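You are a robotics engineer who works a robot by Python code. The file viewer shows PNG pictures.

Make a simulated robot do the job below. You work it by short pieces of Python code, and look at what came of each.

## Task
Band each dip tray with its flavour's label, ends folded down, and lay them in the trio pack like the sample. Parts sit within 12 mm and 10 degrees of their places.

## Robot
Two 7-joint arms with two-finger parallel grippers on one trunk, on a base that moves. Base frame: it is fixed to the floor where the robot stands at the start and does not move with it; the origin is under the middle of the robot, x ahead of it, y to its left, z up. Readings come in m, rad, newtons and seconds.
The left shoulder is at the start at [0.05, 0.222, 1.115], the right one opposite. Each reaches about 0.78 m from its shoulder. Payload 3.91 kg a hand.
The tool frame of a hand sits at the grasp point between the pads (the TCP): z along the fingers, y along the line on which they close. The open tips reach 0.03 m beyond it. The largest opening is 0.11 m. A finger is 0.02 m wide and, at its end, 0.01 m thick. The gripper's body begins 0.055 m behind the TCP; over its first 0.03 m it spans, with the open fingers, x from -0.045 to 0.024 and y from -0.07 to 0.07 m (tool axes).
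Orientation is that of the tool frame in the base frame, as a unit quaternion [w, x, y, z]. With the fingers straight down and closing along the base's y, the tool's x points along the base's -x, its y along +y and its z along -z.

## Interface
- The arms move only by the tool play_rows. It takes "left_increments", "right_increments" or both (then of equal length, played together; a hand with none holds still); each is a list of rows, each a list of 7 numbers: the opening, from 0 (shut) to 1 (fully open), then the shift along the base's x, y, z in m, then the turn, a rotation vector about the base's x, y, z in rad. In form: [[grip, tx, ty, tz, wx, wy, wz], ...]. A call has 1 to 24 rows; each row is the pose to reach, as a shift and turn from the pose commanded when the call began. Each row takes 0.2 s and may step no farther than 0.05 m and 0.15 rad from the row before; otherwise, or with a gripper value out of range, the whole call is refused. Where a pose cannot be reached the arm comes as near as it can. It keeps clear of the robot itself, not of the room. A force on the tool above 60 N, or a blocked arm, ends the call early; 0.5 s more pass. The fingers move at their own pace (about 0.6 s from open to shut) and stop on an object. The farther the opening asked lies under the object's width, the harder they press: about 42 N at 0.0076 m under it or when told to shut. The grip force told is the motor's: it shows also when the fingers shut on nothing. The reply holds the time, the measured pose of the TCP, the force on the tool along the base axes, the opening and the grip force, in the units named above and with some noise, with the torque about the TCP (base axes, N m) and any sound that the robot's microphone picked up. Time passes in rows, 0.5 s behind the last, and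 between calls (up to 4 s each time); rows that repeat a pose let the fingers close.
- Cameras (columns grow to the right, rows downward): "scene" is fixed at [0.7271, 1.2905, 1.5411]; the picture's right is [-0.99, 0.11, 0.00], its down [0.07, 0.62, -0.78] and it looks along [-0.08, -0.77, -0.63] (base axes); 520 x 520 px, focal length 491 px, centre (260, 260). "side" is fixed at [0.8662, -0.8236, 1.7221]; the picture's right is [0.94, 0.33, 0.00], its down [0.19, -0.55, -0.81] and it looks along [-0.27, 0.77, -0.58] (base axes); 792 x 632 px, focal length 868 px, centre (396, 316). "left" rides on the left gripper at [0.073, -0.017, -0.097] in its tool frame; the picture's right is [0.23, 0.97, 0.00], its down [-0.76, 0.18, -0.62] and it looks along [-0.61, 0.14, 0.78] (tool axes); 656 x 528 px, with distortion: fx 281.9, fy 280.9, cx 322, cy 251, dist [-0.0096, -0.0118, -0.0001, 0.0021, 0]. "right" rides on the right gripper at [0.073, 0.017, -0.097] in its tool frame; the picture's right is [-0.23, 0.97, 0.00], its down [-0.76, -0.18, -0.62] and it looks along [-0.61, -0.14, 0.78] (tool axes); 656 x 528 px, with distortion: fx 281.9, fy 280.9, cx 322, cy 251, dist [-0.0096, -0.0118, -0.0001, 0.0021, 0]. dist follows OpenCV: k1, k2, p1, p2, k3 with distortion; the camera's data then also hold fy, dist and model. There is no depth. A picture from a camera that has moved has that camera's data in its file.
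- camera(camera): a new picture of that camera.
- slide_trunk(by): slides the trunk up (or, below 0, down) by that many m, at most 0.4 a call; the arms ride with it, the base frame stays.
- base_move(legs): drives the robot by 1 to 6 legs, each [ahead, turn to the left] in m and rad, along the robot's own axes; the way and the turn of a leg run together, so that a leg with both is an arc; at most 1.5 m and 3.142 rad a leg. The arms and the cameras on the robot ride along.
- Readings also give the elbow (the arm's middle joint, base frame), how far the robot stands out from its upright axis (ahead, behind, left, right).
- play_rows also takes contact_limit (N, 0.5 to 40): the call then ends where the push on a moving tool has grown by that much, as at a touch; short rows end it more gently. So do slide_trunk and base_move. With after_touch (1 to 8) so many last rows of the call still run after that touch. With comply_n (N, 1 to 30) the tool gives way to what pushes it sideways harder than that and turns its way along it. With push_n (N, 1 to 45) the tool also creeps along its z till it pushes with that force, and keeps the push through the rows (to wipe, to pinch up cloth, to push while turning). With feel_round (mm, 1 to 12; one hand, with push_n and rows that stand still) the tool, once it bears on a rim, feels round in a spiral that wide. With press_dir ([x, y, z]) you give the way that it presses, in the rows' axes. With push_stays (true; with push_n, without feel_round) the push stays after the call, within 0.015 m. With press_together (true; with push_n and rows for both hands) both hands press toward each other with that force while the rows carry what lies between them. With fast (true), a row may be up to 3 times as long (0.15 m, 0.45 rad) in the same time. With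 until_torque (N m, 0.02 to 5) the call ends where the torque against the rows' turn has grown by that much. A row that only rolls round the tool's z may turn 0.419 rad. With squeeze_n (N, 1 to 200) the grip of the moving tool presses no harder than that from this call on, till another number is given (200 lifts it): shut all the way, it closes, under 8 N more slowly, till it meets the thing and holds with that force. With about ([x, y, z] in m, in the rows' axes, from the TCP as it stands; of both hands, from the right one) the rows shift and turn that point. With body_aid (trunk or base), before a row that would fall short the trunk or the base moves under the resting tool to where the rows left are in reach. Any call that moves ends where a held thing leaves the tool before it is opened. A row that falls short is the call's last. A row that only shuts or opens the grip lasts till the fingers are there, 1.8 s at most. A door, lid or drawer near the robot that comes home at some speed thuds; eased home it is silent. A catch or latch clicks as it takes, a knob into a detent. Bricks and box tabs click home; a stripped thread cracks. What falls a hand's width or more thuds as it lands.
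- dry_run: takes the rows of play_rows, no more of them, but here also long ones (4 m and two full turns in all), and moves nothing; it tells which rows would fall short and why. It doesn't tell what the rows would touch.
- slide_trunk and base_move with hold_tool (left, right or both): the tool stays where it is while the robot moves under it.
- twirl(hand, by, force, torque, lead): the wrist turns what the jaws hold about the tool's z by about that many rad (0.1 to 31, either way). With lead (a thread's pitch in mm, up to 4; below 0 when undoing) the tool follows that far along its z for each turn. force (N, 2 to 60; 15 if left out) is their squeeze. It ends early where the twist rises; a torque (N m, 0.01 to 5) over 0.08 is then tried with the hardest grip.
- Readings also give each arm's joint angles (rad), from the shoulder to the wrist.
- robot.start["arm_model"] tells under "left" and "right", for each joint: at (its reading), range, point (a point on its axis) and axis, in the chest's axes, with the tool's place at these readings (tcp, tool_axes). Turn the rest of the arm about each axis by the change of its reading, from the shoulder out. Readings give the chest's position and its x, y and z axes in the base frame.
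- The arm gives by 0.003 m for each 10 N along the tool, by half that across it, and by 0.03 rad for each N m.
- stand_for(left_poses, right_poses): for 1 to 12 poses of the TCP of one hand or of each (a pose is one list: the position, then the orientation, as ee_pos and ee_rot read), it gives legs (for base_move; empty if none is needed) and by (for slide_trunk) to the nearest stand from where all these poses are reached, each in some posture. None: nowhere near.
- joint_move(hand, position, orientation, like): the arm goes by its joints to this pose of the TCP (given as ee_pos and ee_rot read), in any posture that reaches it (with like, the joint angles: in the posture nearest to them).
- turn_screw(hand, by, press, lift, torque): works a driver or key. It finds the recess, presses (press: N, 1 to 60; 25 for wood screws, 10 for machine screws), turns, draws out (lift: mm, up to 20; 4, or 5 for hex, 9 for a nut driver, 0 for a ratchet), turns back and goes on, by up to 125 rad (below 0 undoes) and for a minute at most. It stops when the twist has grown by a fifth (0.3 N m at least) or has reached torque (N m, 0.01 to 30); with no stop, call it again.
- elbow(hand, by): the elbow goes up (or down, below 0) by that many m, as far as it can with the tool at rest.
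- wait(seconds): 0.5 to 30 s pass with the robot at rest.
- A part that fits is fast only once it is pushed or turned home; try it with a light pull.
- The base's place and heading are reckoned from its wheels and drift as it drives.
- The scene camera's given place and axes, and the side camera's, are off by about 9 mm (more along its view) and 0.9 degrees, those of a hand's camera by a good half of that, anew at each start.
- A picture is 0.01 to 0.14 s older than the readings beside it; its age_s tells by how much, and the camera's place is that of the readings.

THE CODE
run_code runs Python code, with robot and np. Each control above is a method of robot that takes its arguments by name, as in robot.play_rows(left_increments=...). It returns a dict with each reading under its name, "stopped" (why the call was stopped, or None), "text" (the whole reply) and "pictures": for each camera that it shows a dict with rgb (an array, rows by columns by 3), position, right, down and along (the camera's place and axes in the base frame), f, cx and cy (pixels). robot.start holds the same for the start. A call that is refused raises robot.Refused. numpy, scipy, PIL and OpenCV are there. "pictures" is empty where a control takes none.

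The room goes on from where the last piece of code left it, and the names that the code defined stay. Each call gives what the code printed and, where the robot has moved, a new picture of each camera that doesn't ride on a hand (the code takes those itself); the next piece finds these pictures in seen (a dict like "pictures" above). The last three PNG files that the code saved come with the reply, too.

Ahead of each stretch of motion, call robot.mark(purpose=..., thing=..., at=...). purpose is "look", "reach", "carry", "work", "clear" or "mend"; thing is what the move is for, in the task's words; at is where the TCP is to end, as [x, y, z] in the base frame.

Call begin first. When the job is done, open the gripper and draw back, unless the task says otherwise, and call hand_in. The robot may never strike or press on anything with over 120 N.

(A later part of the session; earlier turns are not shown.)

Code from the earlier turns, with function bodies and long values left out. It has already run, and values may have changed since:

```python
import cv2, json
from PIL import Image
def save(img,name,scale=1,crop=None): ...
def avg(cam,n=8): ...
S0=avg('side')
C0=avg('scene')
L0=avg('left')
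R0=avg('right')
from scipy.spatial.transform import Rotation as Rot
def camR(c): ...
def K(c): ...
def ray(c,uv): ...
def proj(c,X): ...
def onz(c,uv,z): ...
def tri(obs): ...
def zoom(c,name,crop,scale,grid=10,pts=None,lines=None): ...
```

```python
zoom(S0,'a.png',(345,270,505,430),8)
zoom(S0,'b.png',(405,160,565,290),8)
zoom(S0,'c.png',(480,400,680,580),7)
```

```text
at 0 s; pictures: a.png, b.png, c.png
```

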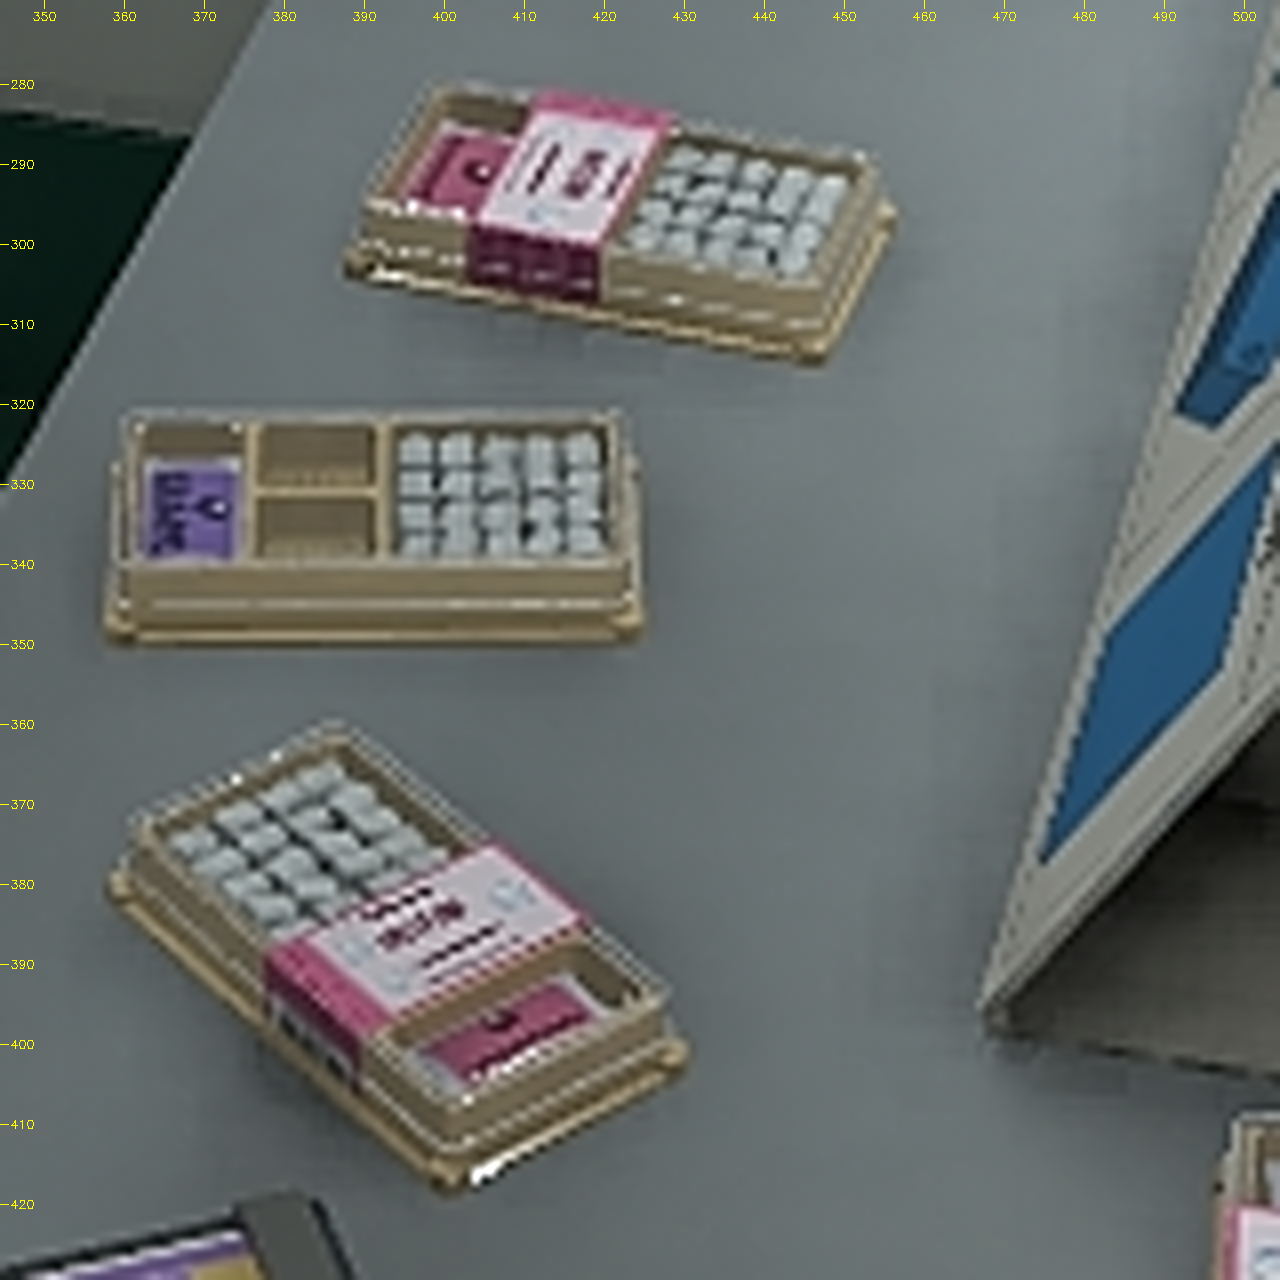

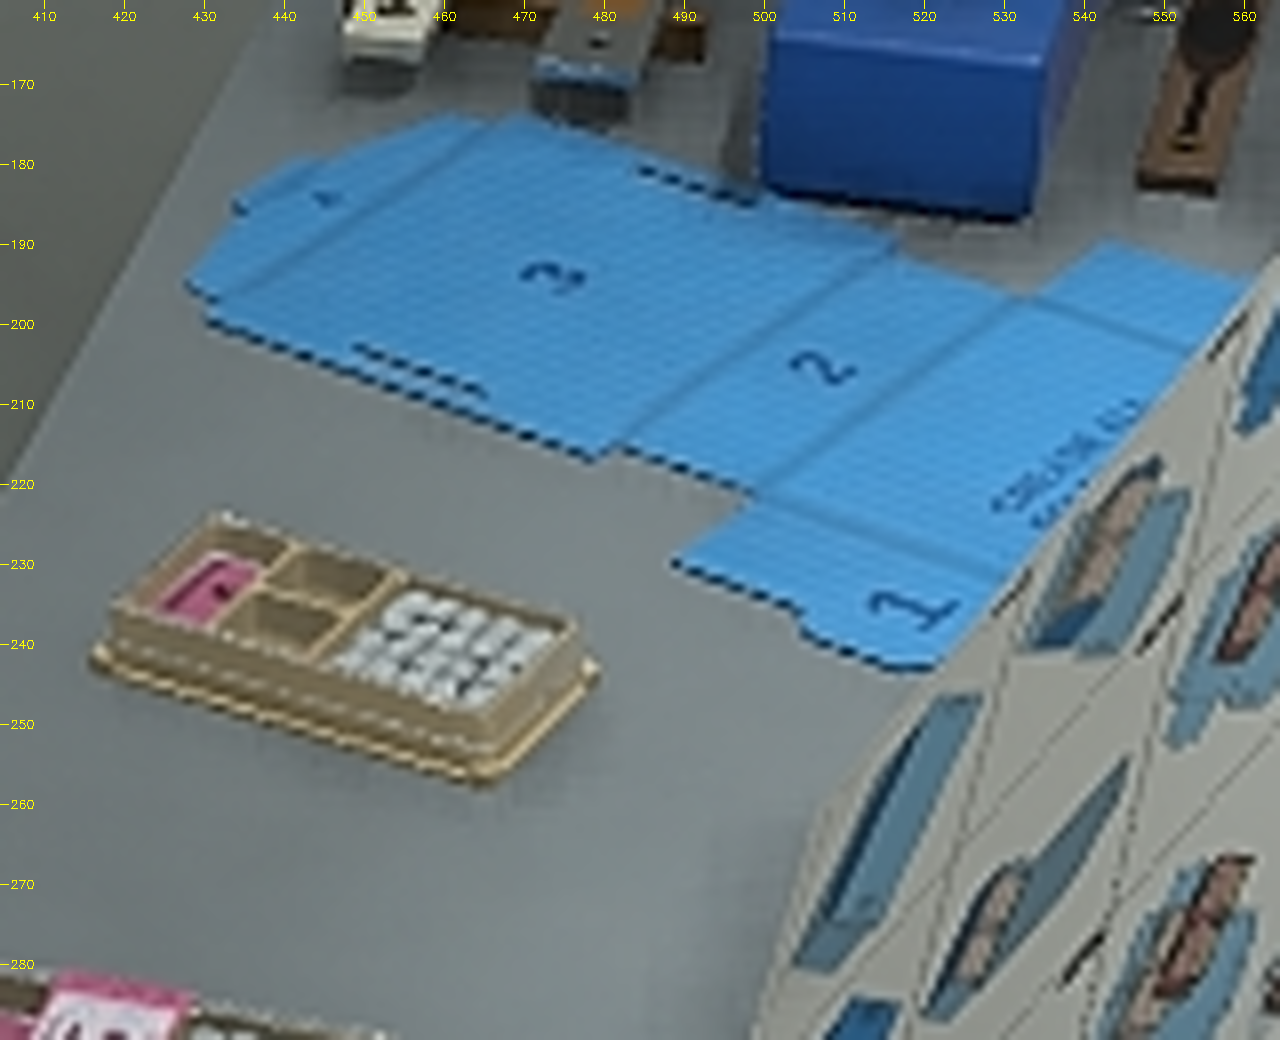

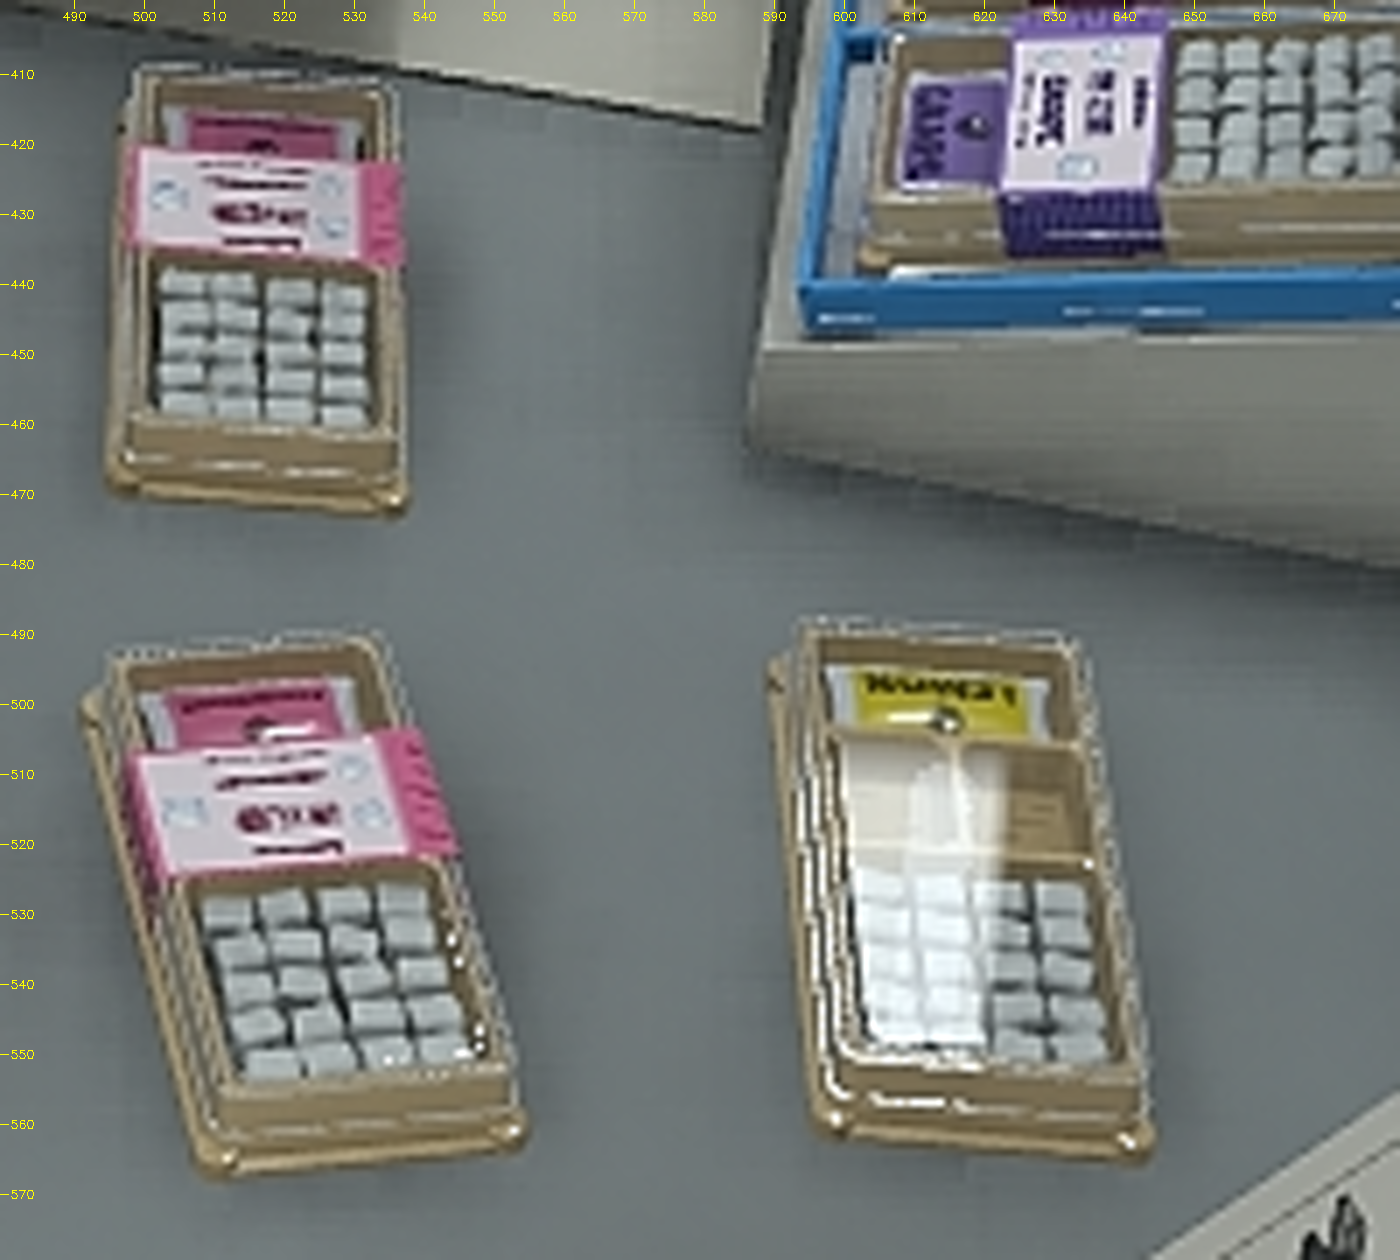

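```python
zoom(S0,'a.png',(570,135,720,305),8)
zoom(C0,'b.png',(265,190,425,380),7)
zoom(C0,'c.png',(115,335,315,510),7)
```

```text
at 0 s; pictures: a.png, b.png, c.png
```

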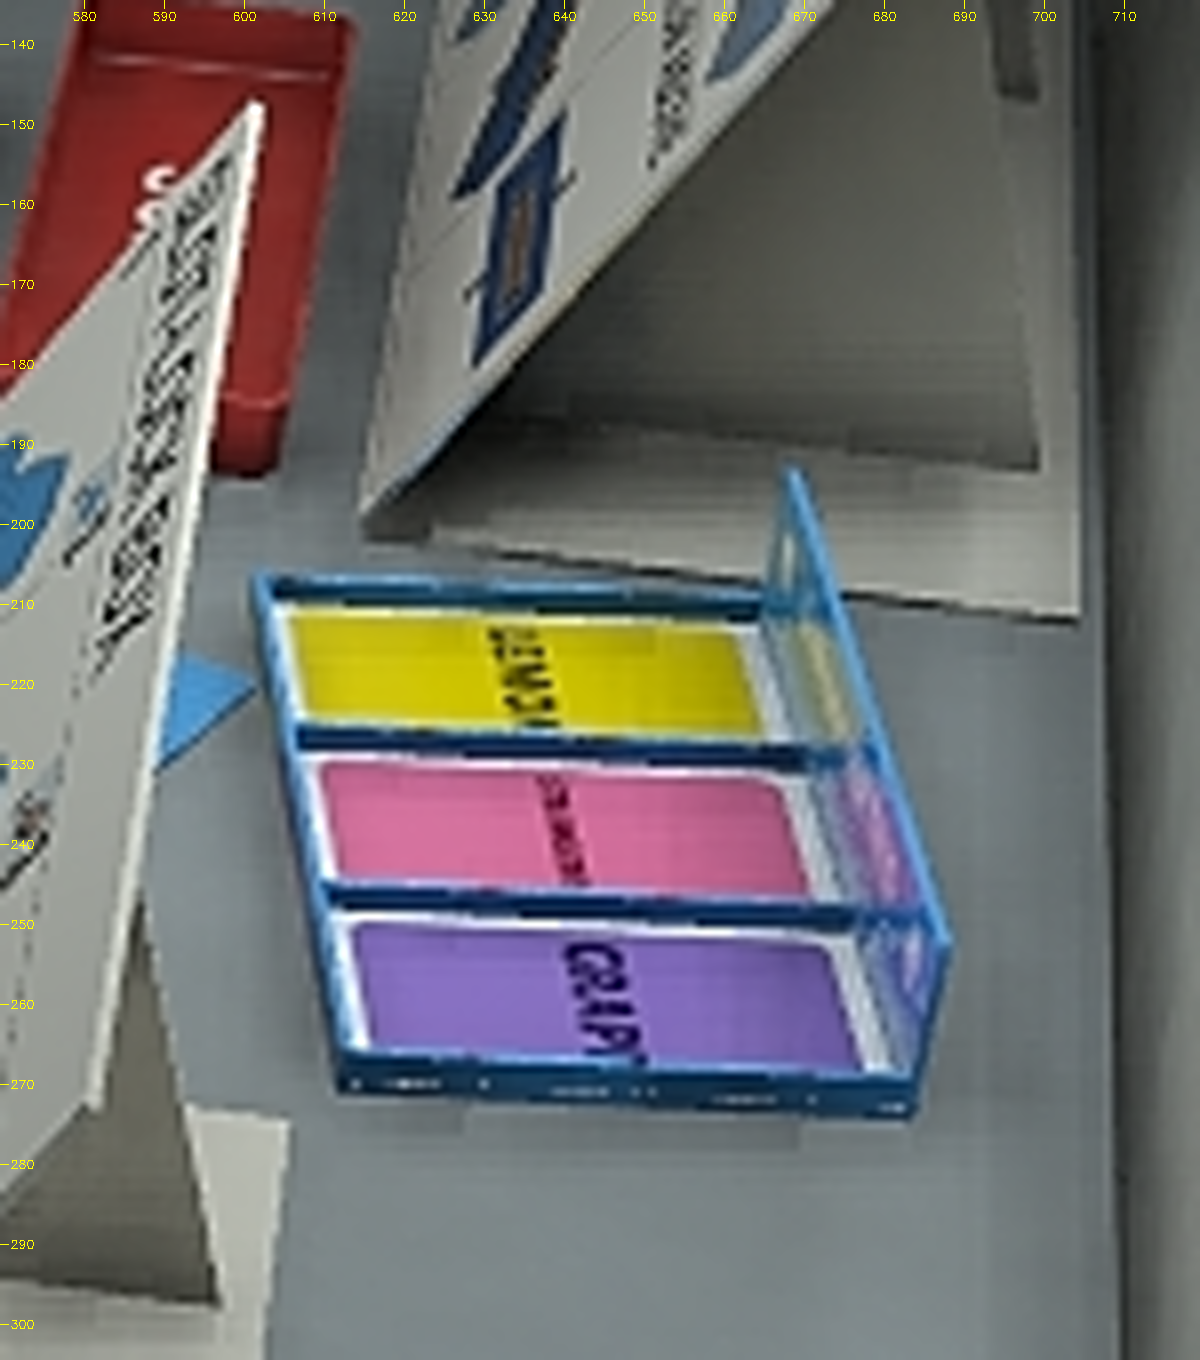

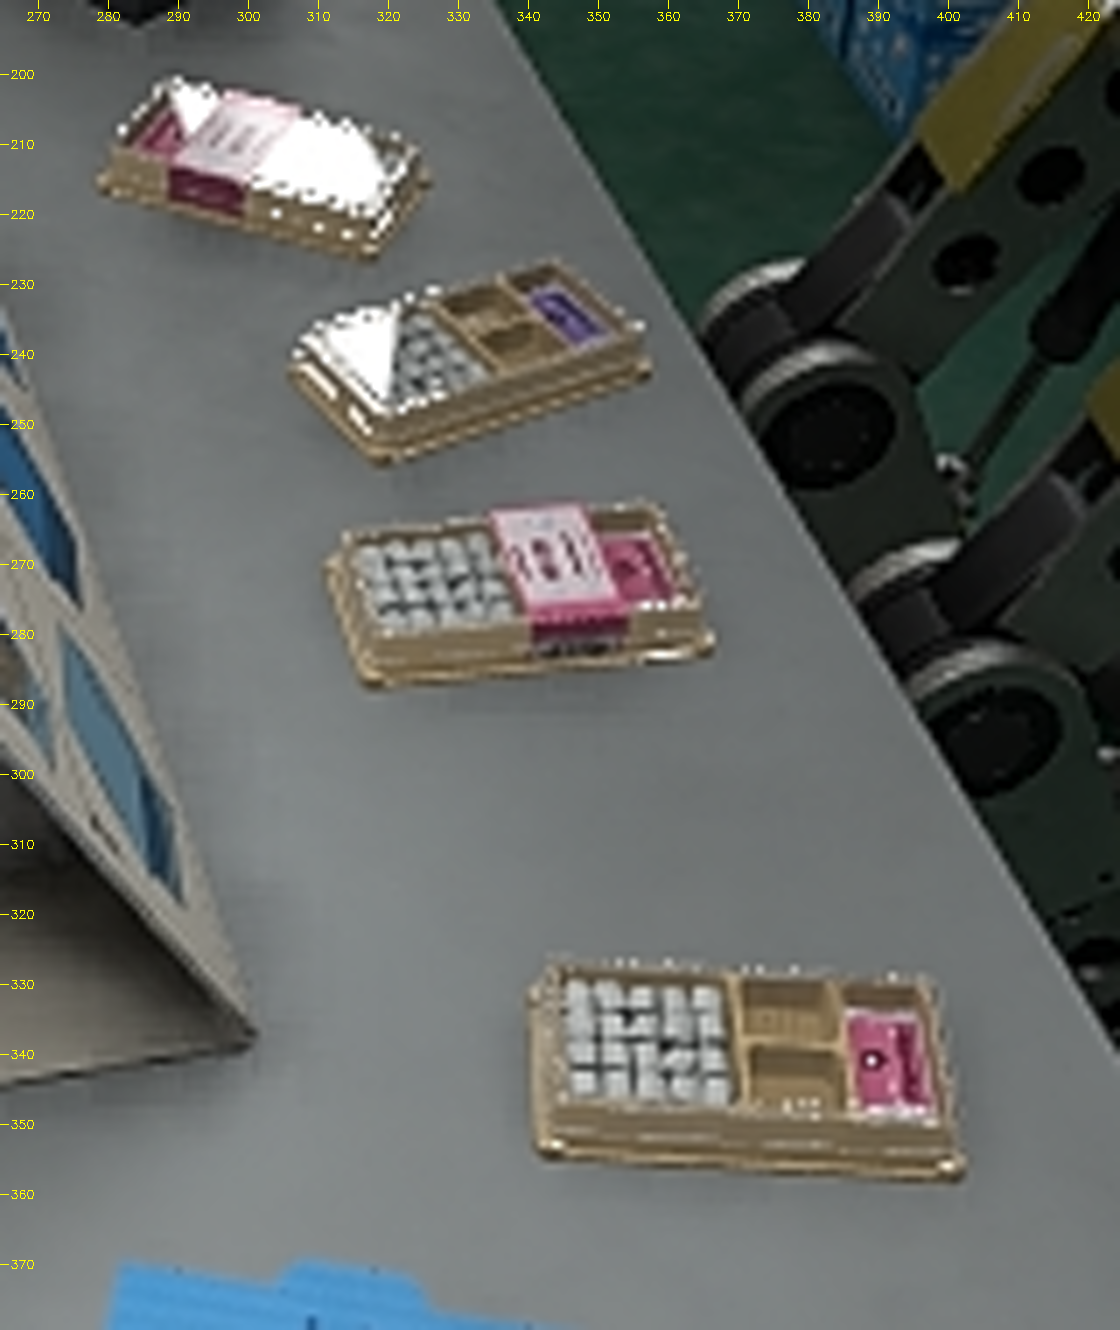

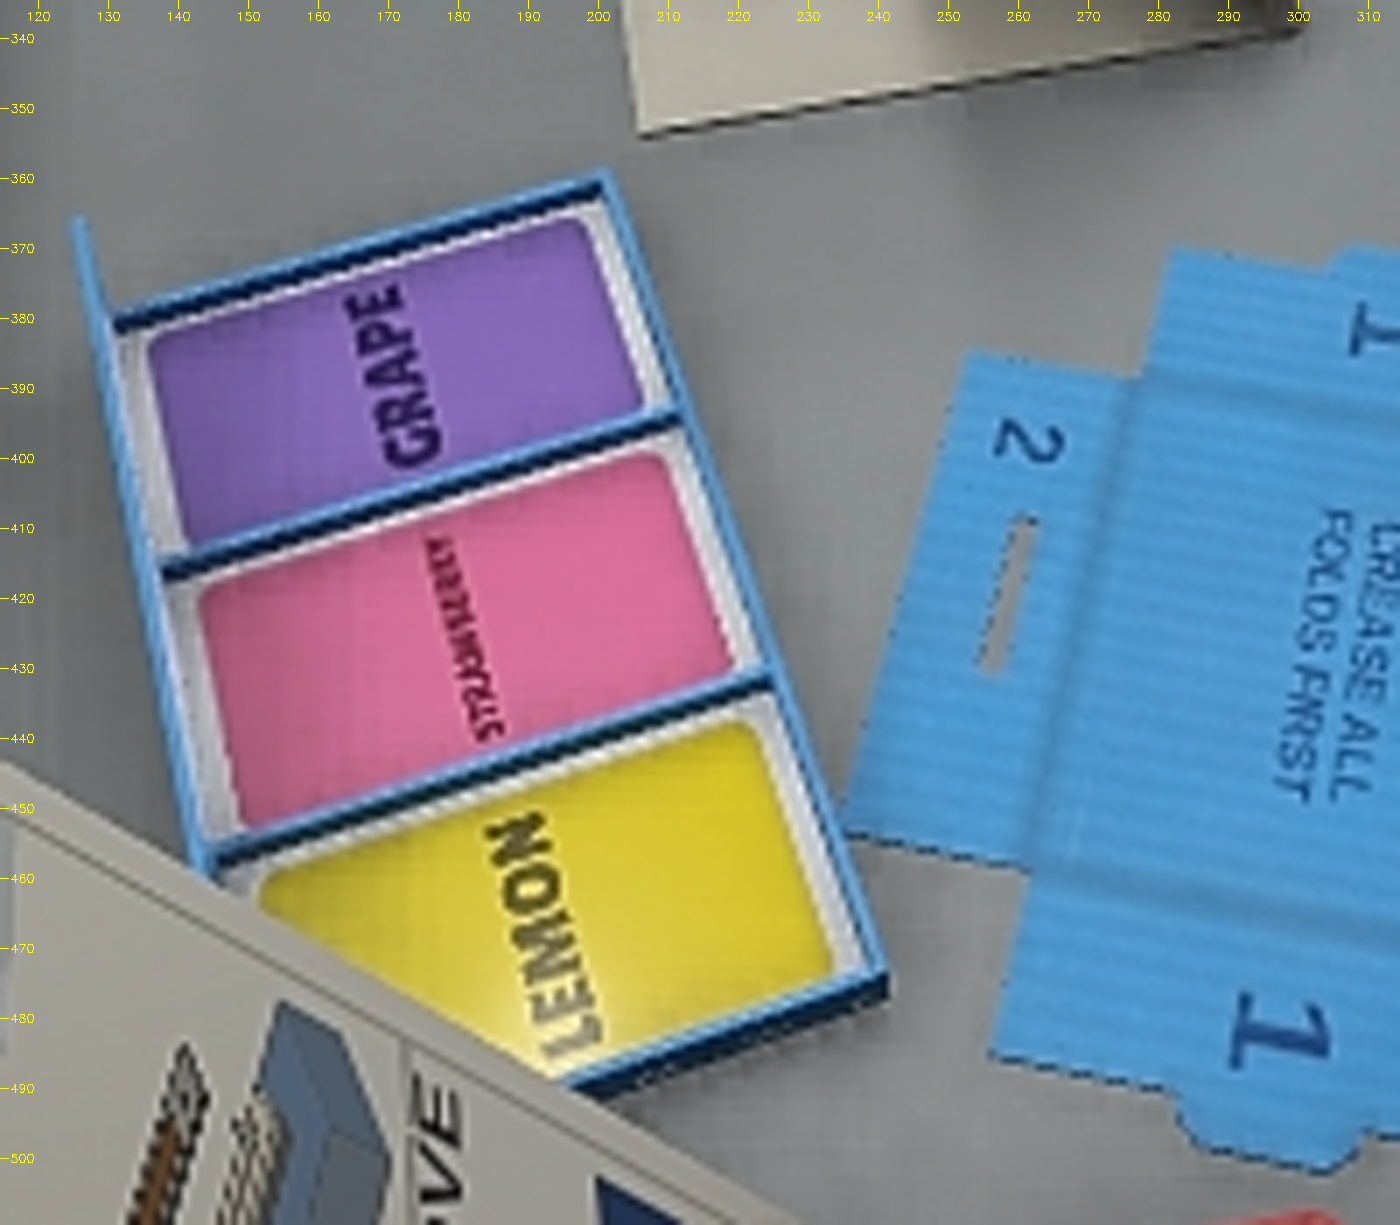

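```python
def q2R(q): return Rot.from_quat([q[1],q[2],q[3],q[0]]).as_matrix()
def R2q(M):
    q=Rot.from_matrix(M).as_quat(); return [float(q[3]),float(q[0]),float(q[1]),float(q[2])]
st=robot.start
def fingerlines(p,Rm,w):
    out=[]
    for s in (1,-1):
        y0=s*w/2; y1=s*(w/2+0.01)
        out.append([(-.01,y0,.03),(.01,y0,.03),(.01,y1,.03),(-.01,y1,.03),(-.01,y0,.03)])
        for x in (-.01,.01): out.append([(x,y0,.03),(x,y0,-.055)])
    out.append([(-.045,-.07,-.055),(.024,-.07,-.055),(.024,.07,-.055),(-.045,.07,-.055),(-.045,-.07,-.055)])
    return [np.array(l)@Rm.T+np.array(p) for l in out]
fl=fingerlines(st['left_ee_pos'],q2R(st['left_ee_rot']),.11)+fingerlines(st['right_ee_pos'],q2R(st['right_ee_rot']),.11)
zoom(S0,'a.png',(200,150,350,340),7,lines=[proj(S0,l) for l in fl])
zoom(S0,'b.png',(20,220,170,410),7,lines=[proj(S0,l) for l in fl])
zoom(C0,'c.png',(110,125,250,300),8)
```

```text
at 0 s; pictures: a.png, b.png, c.png
```

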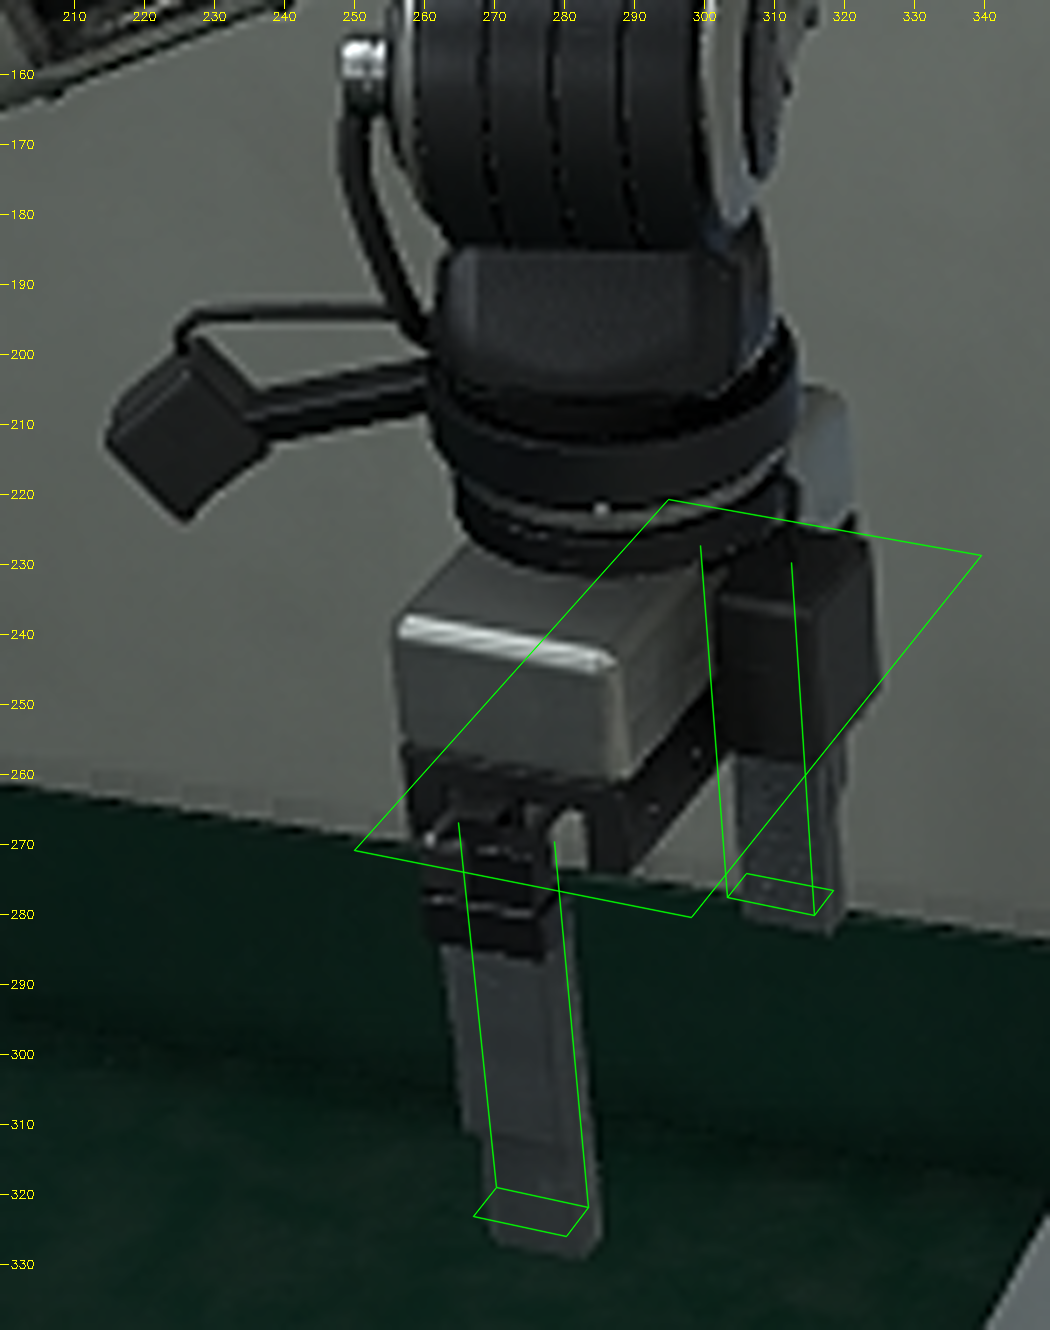

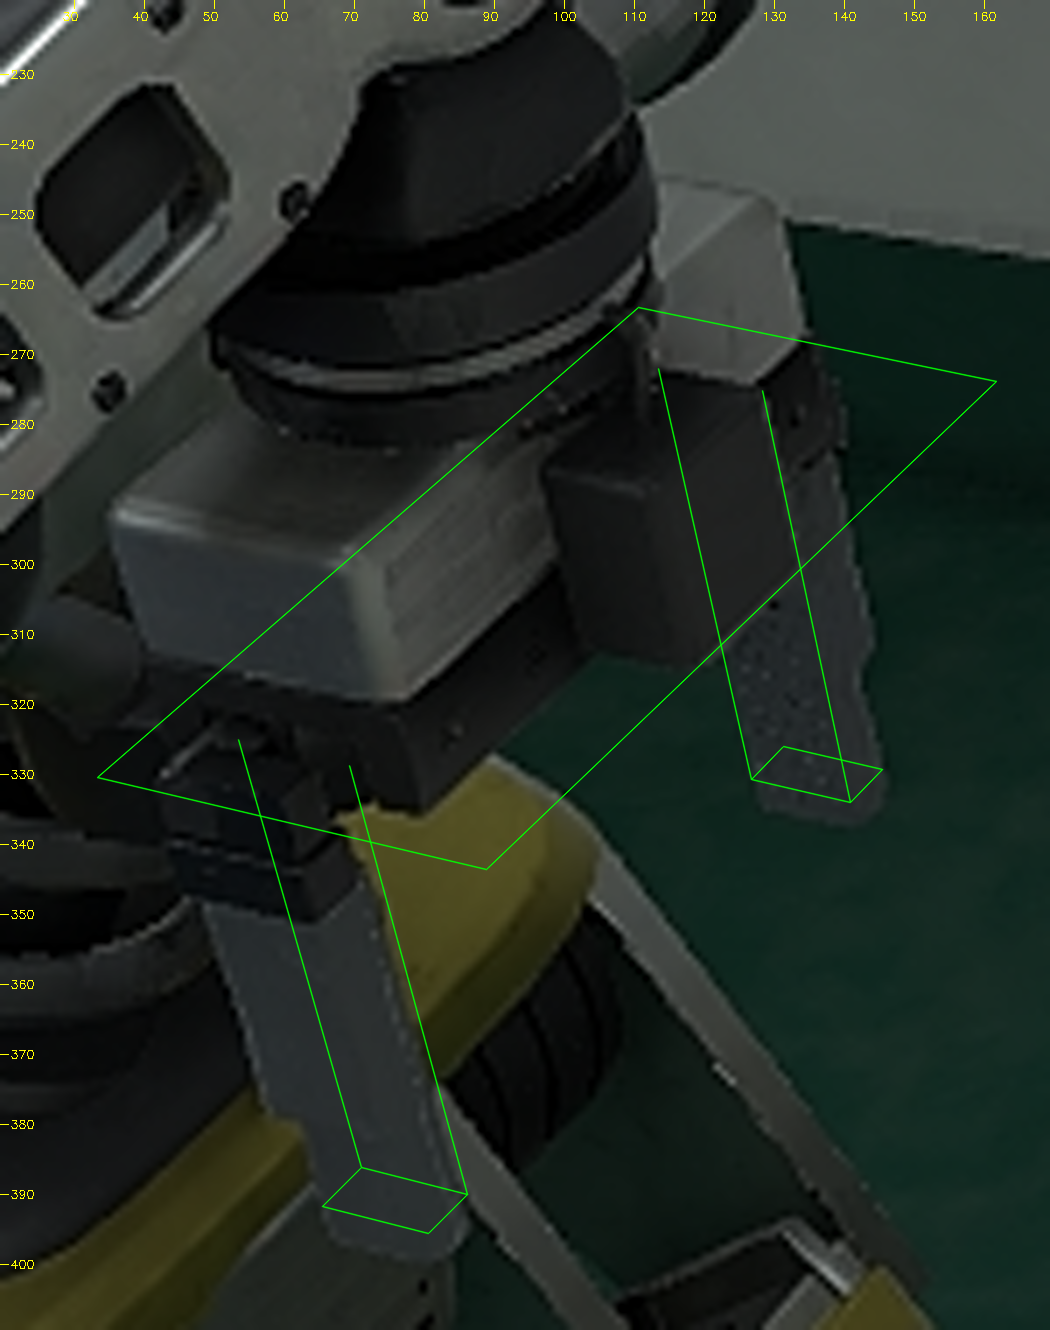

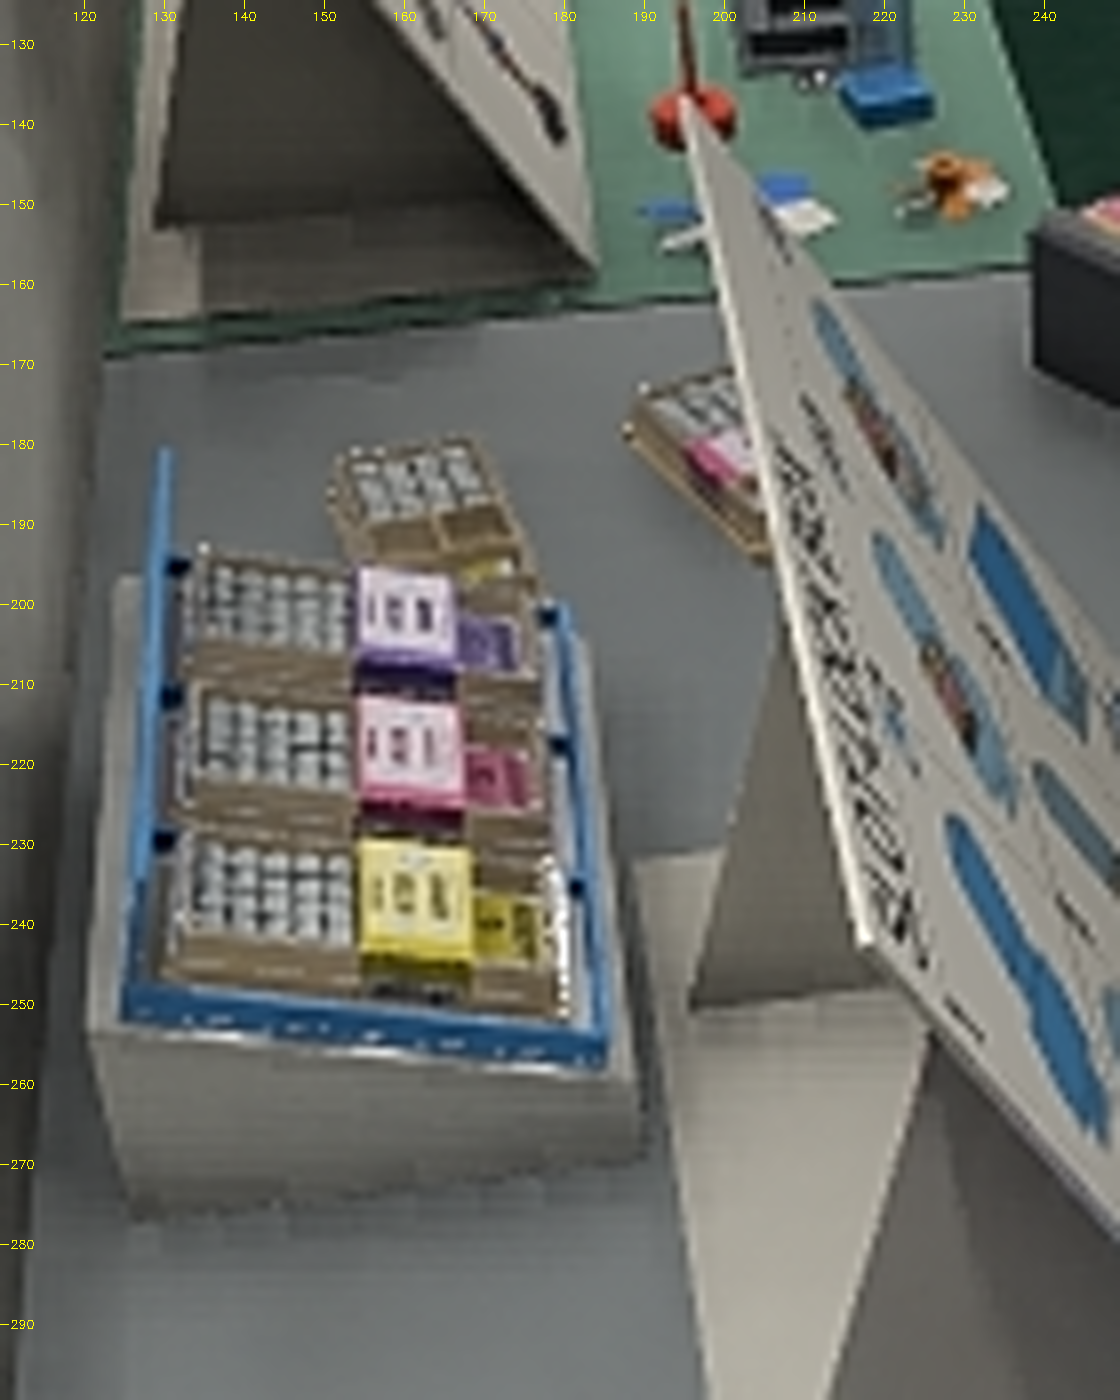

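```python
from scipy.optimize import least_squares
def Z(x0,y0,s): return lambda X,Y:(x0+X/s-0.5,y0+Y/s-0.5)
VIEWS={'S0':('side',S0),'C0':('scene',C0),'L0':('left',L0),'R0':('right',R0)}
OBS=[]
def add(v,z,**k):
    for n,p in k.items(): OBS.append((v,n,z(*p)))
add('S0',Z(295,410,8),gtp=(68,263),gtm=(107,393),btp=(128,455),btm=(171,592),ytp=(192,648),ytm=(243,797),ptp=(262,853),ptm=(316,1015),grp=(588,150),grm=(634,270),dfm=(506,1275),dbm=(1082,1117))
add('C0',Z(230,130,12),ptm=(470,143),ptp=(568,185),ytm=(600,198),ytp=(700,242),btm=(735,258),btp=(828,298),gtm=(868,318),gtp=(968,362),dbm=(110,490),dbp=(657,768),dfp=(932,620),tc=(990,260))
add('L0',Z(45,40,5),tc=(63,70),gtp=(818,541),gtm=(692,606),btp=(639,634),btm=(526,692),ytp=(478,718),ytm=(374,771),ptp=(328,796),ptm=(233,845),grp=(1064,902),grm=(958,945),dfp=(998,535),dbp=(1194,853))
add('R0',Z(315,130,4),tc=(47,185),btp=(459,353),btm=(393,405),ytp=(360,434),ytm=(298,483),ptp=(269,506),ptm=(212,551),dfm=(216,508),cfm=(1022,442),b1a=(1121,73),b1b=(890,320))
OBS.append(('S0','tc',(222,560.5)))
add('S0',Z(345,270,8),b1a=(120,884),b1b=(450,1177),b1c=(675,1056),Gsm=(120,627),Gmm=(628,627),b2sm=(357,265),b2mm=(815,351),b2mp=(886,213),cfm=(980,1005))
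add('L0',Z(320,140,4),b1a=(302,126),b1b=(52,322),b1d=(398,236),Gsm=(580,88),Gsp=(765,70),b2sm=(960,195),b2mm=(762,441),b2sp=(1100,225),Smm=(1198,491),sh5=(1090,711),cfm=(172,531),cfp=(1058,627))
add('C0',Z(265,190,7),b1c=(105,183),b1d=(370,252),b1a=(423,180),Gsp=(643,370),Gmp=(385,457),Gmm=(296,372),b2sp=(706,645),b2mp=(372,680),b2mm=(331,572),Ssp=(955,1168),Smp=(547,1148),Smm=(535,993),cfp=(258,1033))
add('S0',Z(405,160,8),Ssm=(101,659),Smm=(484,778),Smp=(590,673),sh1=(672,564),sh2=(1108,240),sh3=(595,461))
add('C0',Z(110,320,5),sh1=(1193,302),sh2=(1140,910),sh3=(1322,405))
add('S0',Z(570,135,8),sh4=(256,685),kfp=(252,570),kfm=(338,1050),khm=(946,940),ctp=(257,102),ctm=(95,1108),cbp=(290,1122))
add('C0',Z(115,335,7),sh4=(842,833),sh5=(1171,247),kfm=(607,168),kfp=(888,970),khm=(79,217),cbp=(638,136))
add('C0',Z(110,125,8),ctp=(865,943),ctm=(683,97),cbm=(635,862),mhp=(143,875),mhm=(166,450),mfm=(568,601),mfp=(610,1035))
add('S0',Z(480,400,7),cbm=(762,130))
add('S0',Z(580,310,8),mhp=(892,57),mhm=(885,862),mfm=(113,1043),mfp=(220,255))
KN=[]
def T0(h,p): return q2R(st[h+'_ee_rot'])@np.array(p)+np.array(st[h+'_ee_pos'])
KN+=[('S0',T0('left',(0,-.065,.03)),Z(200,150,7)(538,1251),1.),('S0',T0('left',(0,.055,.03)),Z(200,150,7)(788,928),1.),
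     ('S0',T0('right',(0,-.065,.03)),Z(20,220,7)(385,1250),1.),('S0',T0('right',(0,.055,.03)),Z(20,220,7)(812,817),1.)]
KN+=[('L0',T0('left',(-.01,.055,.03)),Z(320,140,4)(380,423),2.),('L0',T0('left',(.01,.055,.03)),Z(320,140,4)(441,315),2.),
     ('L0',T0('left',(.01,-.055,.03)),Z(45,40,5)(866,672),2.),('L0',T0('left',(-.01,-.055,.03)),Z(45,40,5)(862,845),2.),
     ('R0',T0('right',(.01,.055,.03)),Z(315,130,4)(455,130),2.),('R0',T0('right',(-.01,.055,.03)),Z(315,130,4)(455,278),2.),
     ('R0',T0('right',(.01,-.055,.03)),Z(0,0,2)(402,423),2.),('R0',T0('right',(-.01,-.055,.03)),Z(0,0,2)(433,483),2.)]
CN=['side','scene','left','right']
def corr(c,d):
    M=camR(c); M2=M@Rot.from_rotvec(d[3:]).as_matrix()
    o=dict(c); o['position']=c['position']+M@d[:3]; o['right'],o['down'],o['along']=M2.T; return o
ZG={'table':(['tc','dfm','dbm','dbp','dfp'],0),'sheet':(['sh1','sh2','sh3','sh4','sh5','cbp','cbm'],0.002),
    'feet':(['b1a','b1b','b1c','b1d','Gsm','Gmm','Gsp','Gmp','b2sm','b2mm','b2mp','b2sp','Ssp','Smp','Smm','Ssm'],0.003)}
def BA():
    names=sorted({n for v,n,p in OBS}); idx={n:i for i,n in enumerate(names)}
    X0=[]
    for n in names:
        o=[(VIEWS[v][1],p) for v,m,p in OBS if m==n]
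        X0.append(tri(o)[0] if len(o)>1 else onz(o[0][0],o[0][1],0.79)[0])
    x0=np.r_[np.zeros(24),0.787,np.ravel(X0)]
    def f(x,rep=False):
        D=dict(zip(CN,x[:24].reshape(4,6))); zt=x[24]; X=x[25:].reshape(-1,3); r=[]
        for v,(cn,c) in VIEWS.items():
            cc=corr(c,D[cn]); o=[(n,p) for vv,n,p in OBS if vv==v]
            if o:
                e=proj(cc,X[[idx[n] for n,p in o]])-np.array([p for n,p in o]); r.append(e.ravel()/0.5)
                if rep: print(v,'rms',np.sqrt((e**2).mean()).round(2),[(o[i][0],e[i].round(1)) for i in range(len(o)) if np.abs(e[i]).max()>1])
            for vv,P3,p,s in KN:
                if vv==v:
                    e=proj(cc,P3)[0]-p; r.append(e/s)
                    if rep: print('   known',e.round(1))
        for cn in CN:
            k=1 if cn in('side','scene') else 0.55
            r.append(D[cn][:3]/(0.006*k)); r.append(D[cn][3:]/(0.01*k))
        for g,(ns,dz) in ZG.items(): r.append((X[[idx[n] for n in ns if n in idx],2]-zt-dz)/0.001)
        return np.concatenate(r)
    s=least_squares(f,x0,loss='soft_l1',x_scale=0.001); f(s.x,True)
    return dict(zip(CN,s.x[:24].reshape(4,6))),s.x[24],dict(zip(names,s.x[25:].reshape(-1,3)))
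DC,ZT,PT=BA()
print(DC,ZT)
for n in PT: print(n,PT[n])
```

```text
S0 rms 0.26 [('tc', array([-1. , -0.6])), ('cfm', array([-0.2,  1.4]))]
   known [-0.1 -0.9]
   known [ 0.1 -1. ]
   known [0.1 0.1]
   known [ 0.1 -0.1]
C0 rms 0.21 []
L0 rms 0.2 []
   known [-1.7  0.8]
   known [-0.9 -0.8]
   known [-0.2 -1.3]
   known [ 0.4 -0.5]
R0 rms 0.44 [('cfm', array([0.4, 1.2]))]
   known [-0.4 -0.4]
   known [-0.6  1.6]
   known [ 0.6 -0.6]
   known [2.9 0.7]
{'side': array([ 0.0028, -0.0012,  0.0068,  0.0011, -0.006 ,  0.0065]), 'scene': array([-0.006 , -0.001 ,  0.0035,  0.007 , -0.004 ,  0.0144]), 'left': array([-0.0022, -0.0008, -0.0024, -0.0102,  0.0022, -0.0002]), 'right': array([ 0.0036,  0.0027,  0.0085, -0.0007,  0.0072, -0.0009])} 0.7995768828783993
Gmm [0.5121 0.3096 0.8024]
Gmp [0.4914 0.3634 0.8026]
Gsm [0.4086 0.2728 0.8027]
Gsp [0.3895 0.3258 0.8026]
Smm [0.5005 0.6182 0.803 ]
Smp [0.5119 0.6752 0.8027]
Ssm [0.3916 0.6425 0.8026]
Ssp [0.4024 0.696  0.8026]
b1a [0.4403 0.1931 0.803 ]
b1b [0.5326 0.1328 0.8022]
b1c [0.5634 0.1799 0.8027]
b1d [0.4703 0.2398 0.8026]
b2mm [0.521  0.4207 0.802 ]
b2mp [0.5203 0.4779 0.8028]
b2sm [0.4111 0.4181 0.8027]
b2sp [0.4087 0.475  0.8027]
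btm [ 0.489  -0.0871  0.859 ]
btp [ 0.4698 -0.0616  0.8594]
cbm [0.8088 0.2238 0.8016]
cbp [0.7753 0.6421 0.8017]
cfm [0.618  0.208  0.8053]
cfp [0.5838 0.6244 0.8044]
ctm [0.7683 0.2206 1.0629]
ctp [0.7343 0.6369 1.0642]
dbm [ 0.6524 -0.0964  0.7998]
dbp [0.5327 0.0614 0.7998]
dfm [ 0.5742 -0.1566  0.7996]
dfp [0.4541 0.0012 0.8001]
grm [0.5357 0.0089 0.8594]
grp [0.517  0.0338 0.86  ]
gtm [ 0.4605 -0.0495  0.8599]
gtp [ 0.4406 -0.0231  0.8601]
kfm [0.7831 0.6615 0.8123]
kfp [0.7268 0.8969 0.8126]
khm [0.9152 0.6936 0.8506]
mfm [0.8262 0.1305 0.8454]
mfp [0.8107 0.3719 0.8445]
mhm [0.9462 0.1389 0.9171]
mhp [0.9306 0.3791 0.9176]
ptm [ 0.5467 -0.1627  0.8591]
ptp [ 0.5263 -0.1361  0.8601]
sh1 [0.5172 0.7373 0.8017]
sh2 [0.5888 0.9524 0.8018]
sh3 [0.4833 0.7861 0.8012]
sh4 [0.7348 0.8565 0.801 ]
sh5 [0.6348 0.6979 0.8012]
tc [ 0.3988 -0.2004  0.7979]
ytm [ 0.5181 -0.1248  0.8589]
ytp [ 0.498  -0.0987  0.8596]
at 0 s; pictures: none, as the robot has not moved
```

```python
def cc(c,name): return corr(c,DC[name])
def ortho(c,z,xr,yr,res,name=None,step=0.05,O=(0,0),yaw=0,lines=None):
    # picture: up=+x, left=+y (of the frame O,yaw)
    xs=np.arange(xr[1],xr[0],-res); ys=np.arange(yr[1],yr[0],-res)
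    XX,YY=np.meshgrid(xs,ys,indexing='ij'); cs,sn=np.cos(yaw),np.sin(yaw)
    W=np.c_[O[0]+cs*XX.ravel()-sn*YY.ravel(),O[1]+sn*XX.ravel()+cs*YY.ravel(),np.full(XX.size,z)]
    uv=proj(c,W).astype(np.float32)
    im=cv2.remap(c['rgb'],uv[:,0].reshape(XX.shape),uv[:,1].reshape(XX.shape),cv2.INTER_CUBIC)
    T=lambda x,y:(int(round((yr[1]-y)/res)),int(round((xr[1]-x)/res)))
    for x in np.arange(np.ceil(xr[0]/step)*step,xr[1],step):
        cv2.putText(im,'%.0f'%(x*1000),(2,T(x,0)[1]+4),0,0.4,(255,255,0),1)
        for y in np.arange(np.ceil(yr[0]/step)*step,yr[1],step): cv2.circle(im,T(x,y),1,(255,0,0),-1)
    for y in np.arange(np.ceil(yr[0]/step)*step,yr[1],step): cv2.putText(im,'%.0f'%(y*1000),(T(0,y)[0]-12,12),0,0.4,(255,255,0),1)
    if lines:
        for l in lines:
            for a,b in zip(l[:-1],l[1:]): cv2.line(im,T(*a[:2]),T(*b[:2]),(0,255,0),1,cv2.LINE_AA)
    if name: Image.fromarray(im).save(name)
    return im
Sc=cc(S0,'side'); Cc=cc(C0,'scene'); Lc=cc(L0,'left'); Rc=cc(R0,'right')
ortho(Sc,0.80,(0.3,1.05),(-0.45,1.1),0.001,'a.png')
ortho(Cc,0.80,(0.3,1.05),(-0.45,1.1),0.001,'b.png')
dy=np.arctan2(*(PT['dbm']-PT['dfm'])[[1,0]]); print(np.degrees(dy), np.degrees(np.arctan2(*(PT['gtp']-PT['ptm'])[[1,0]]))-90)
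DY=np.radians(37.3); DO=(PT['dfm']+PT['dfp'])[:2]/2
ortho(Sc,0.8597,(-0.05,0.11),(-0.12,0.12),0.0002,'c.png',0.01,DO,DY)
print(DO)
```

```text
37.543859457382815 37.241845240878206
[ 0.5141 -0.0777]
at 0 s; pictures: a.png, b.png, c.png
```

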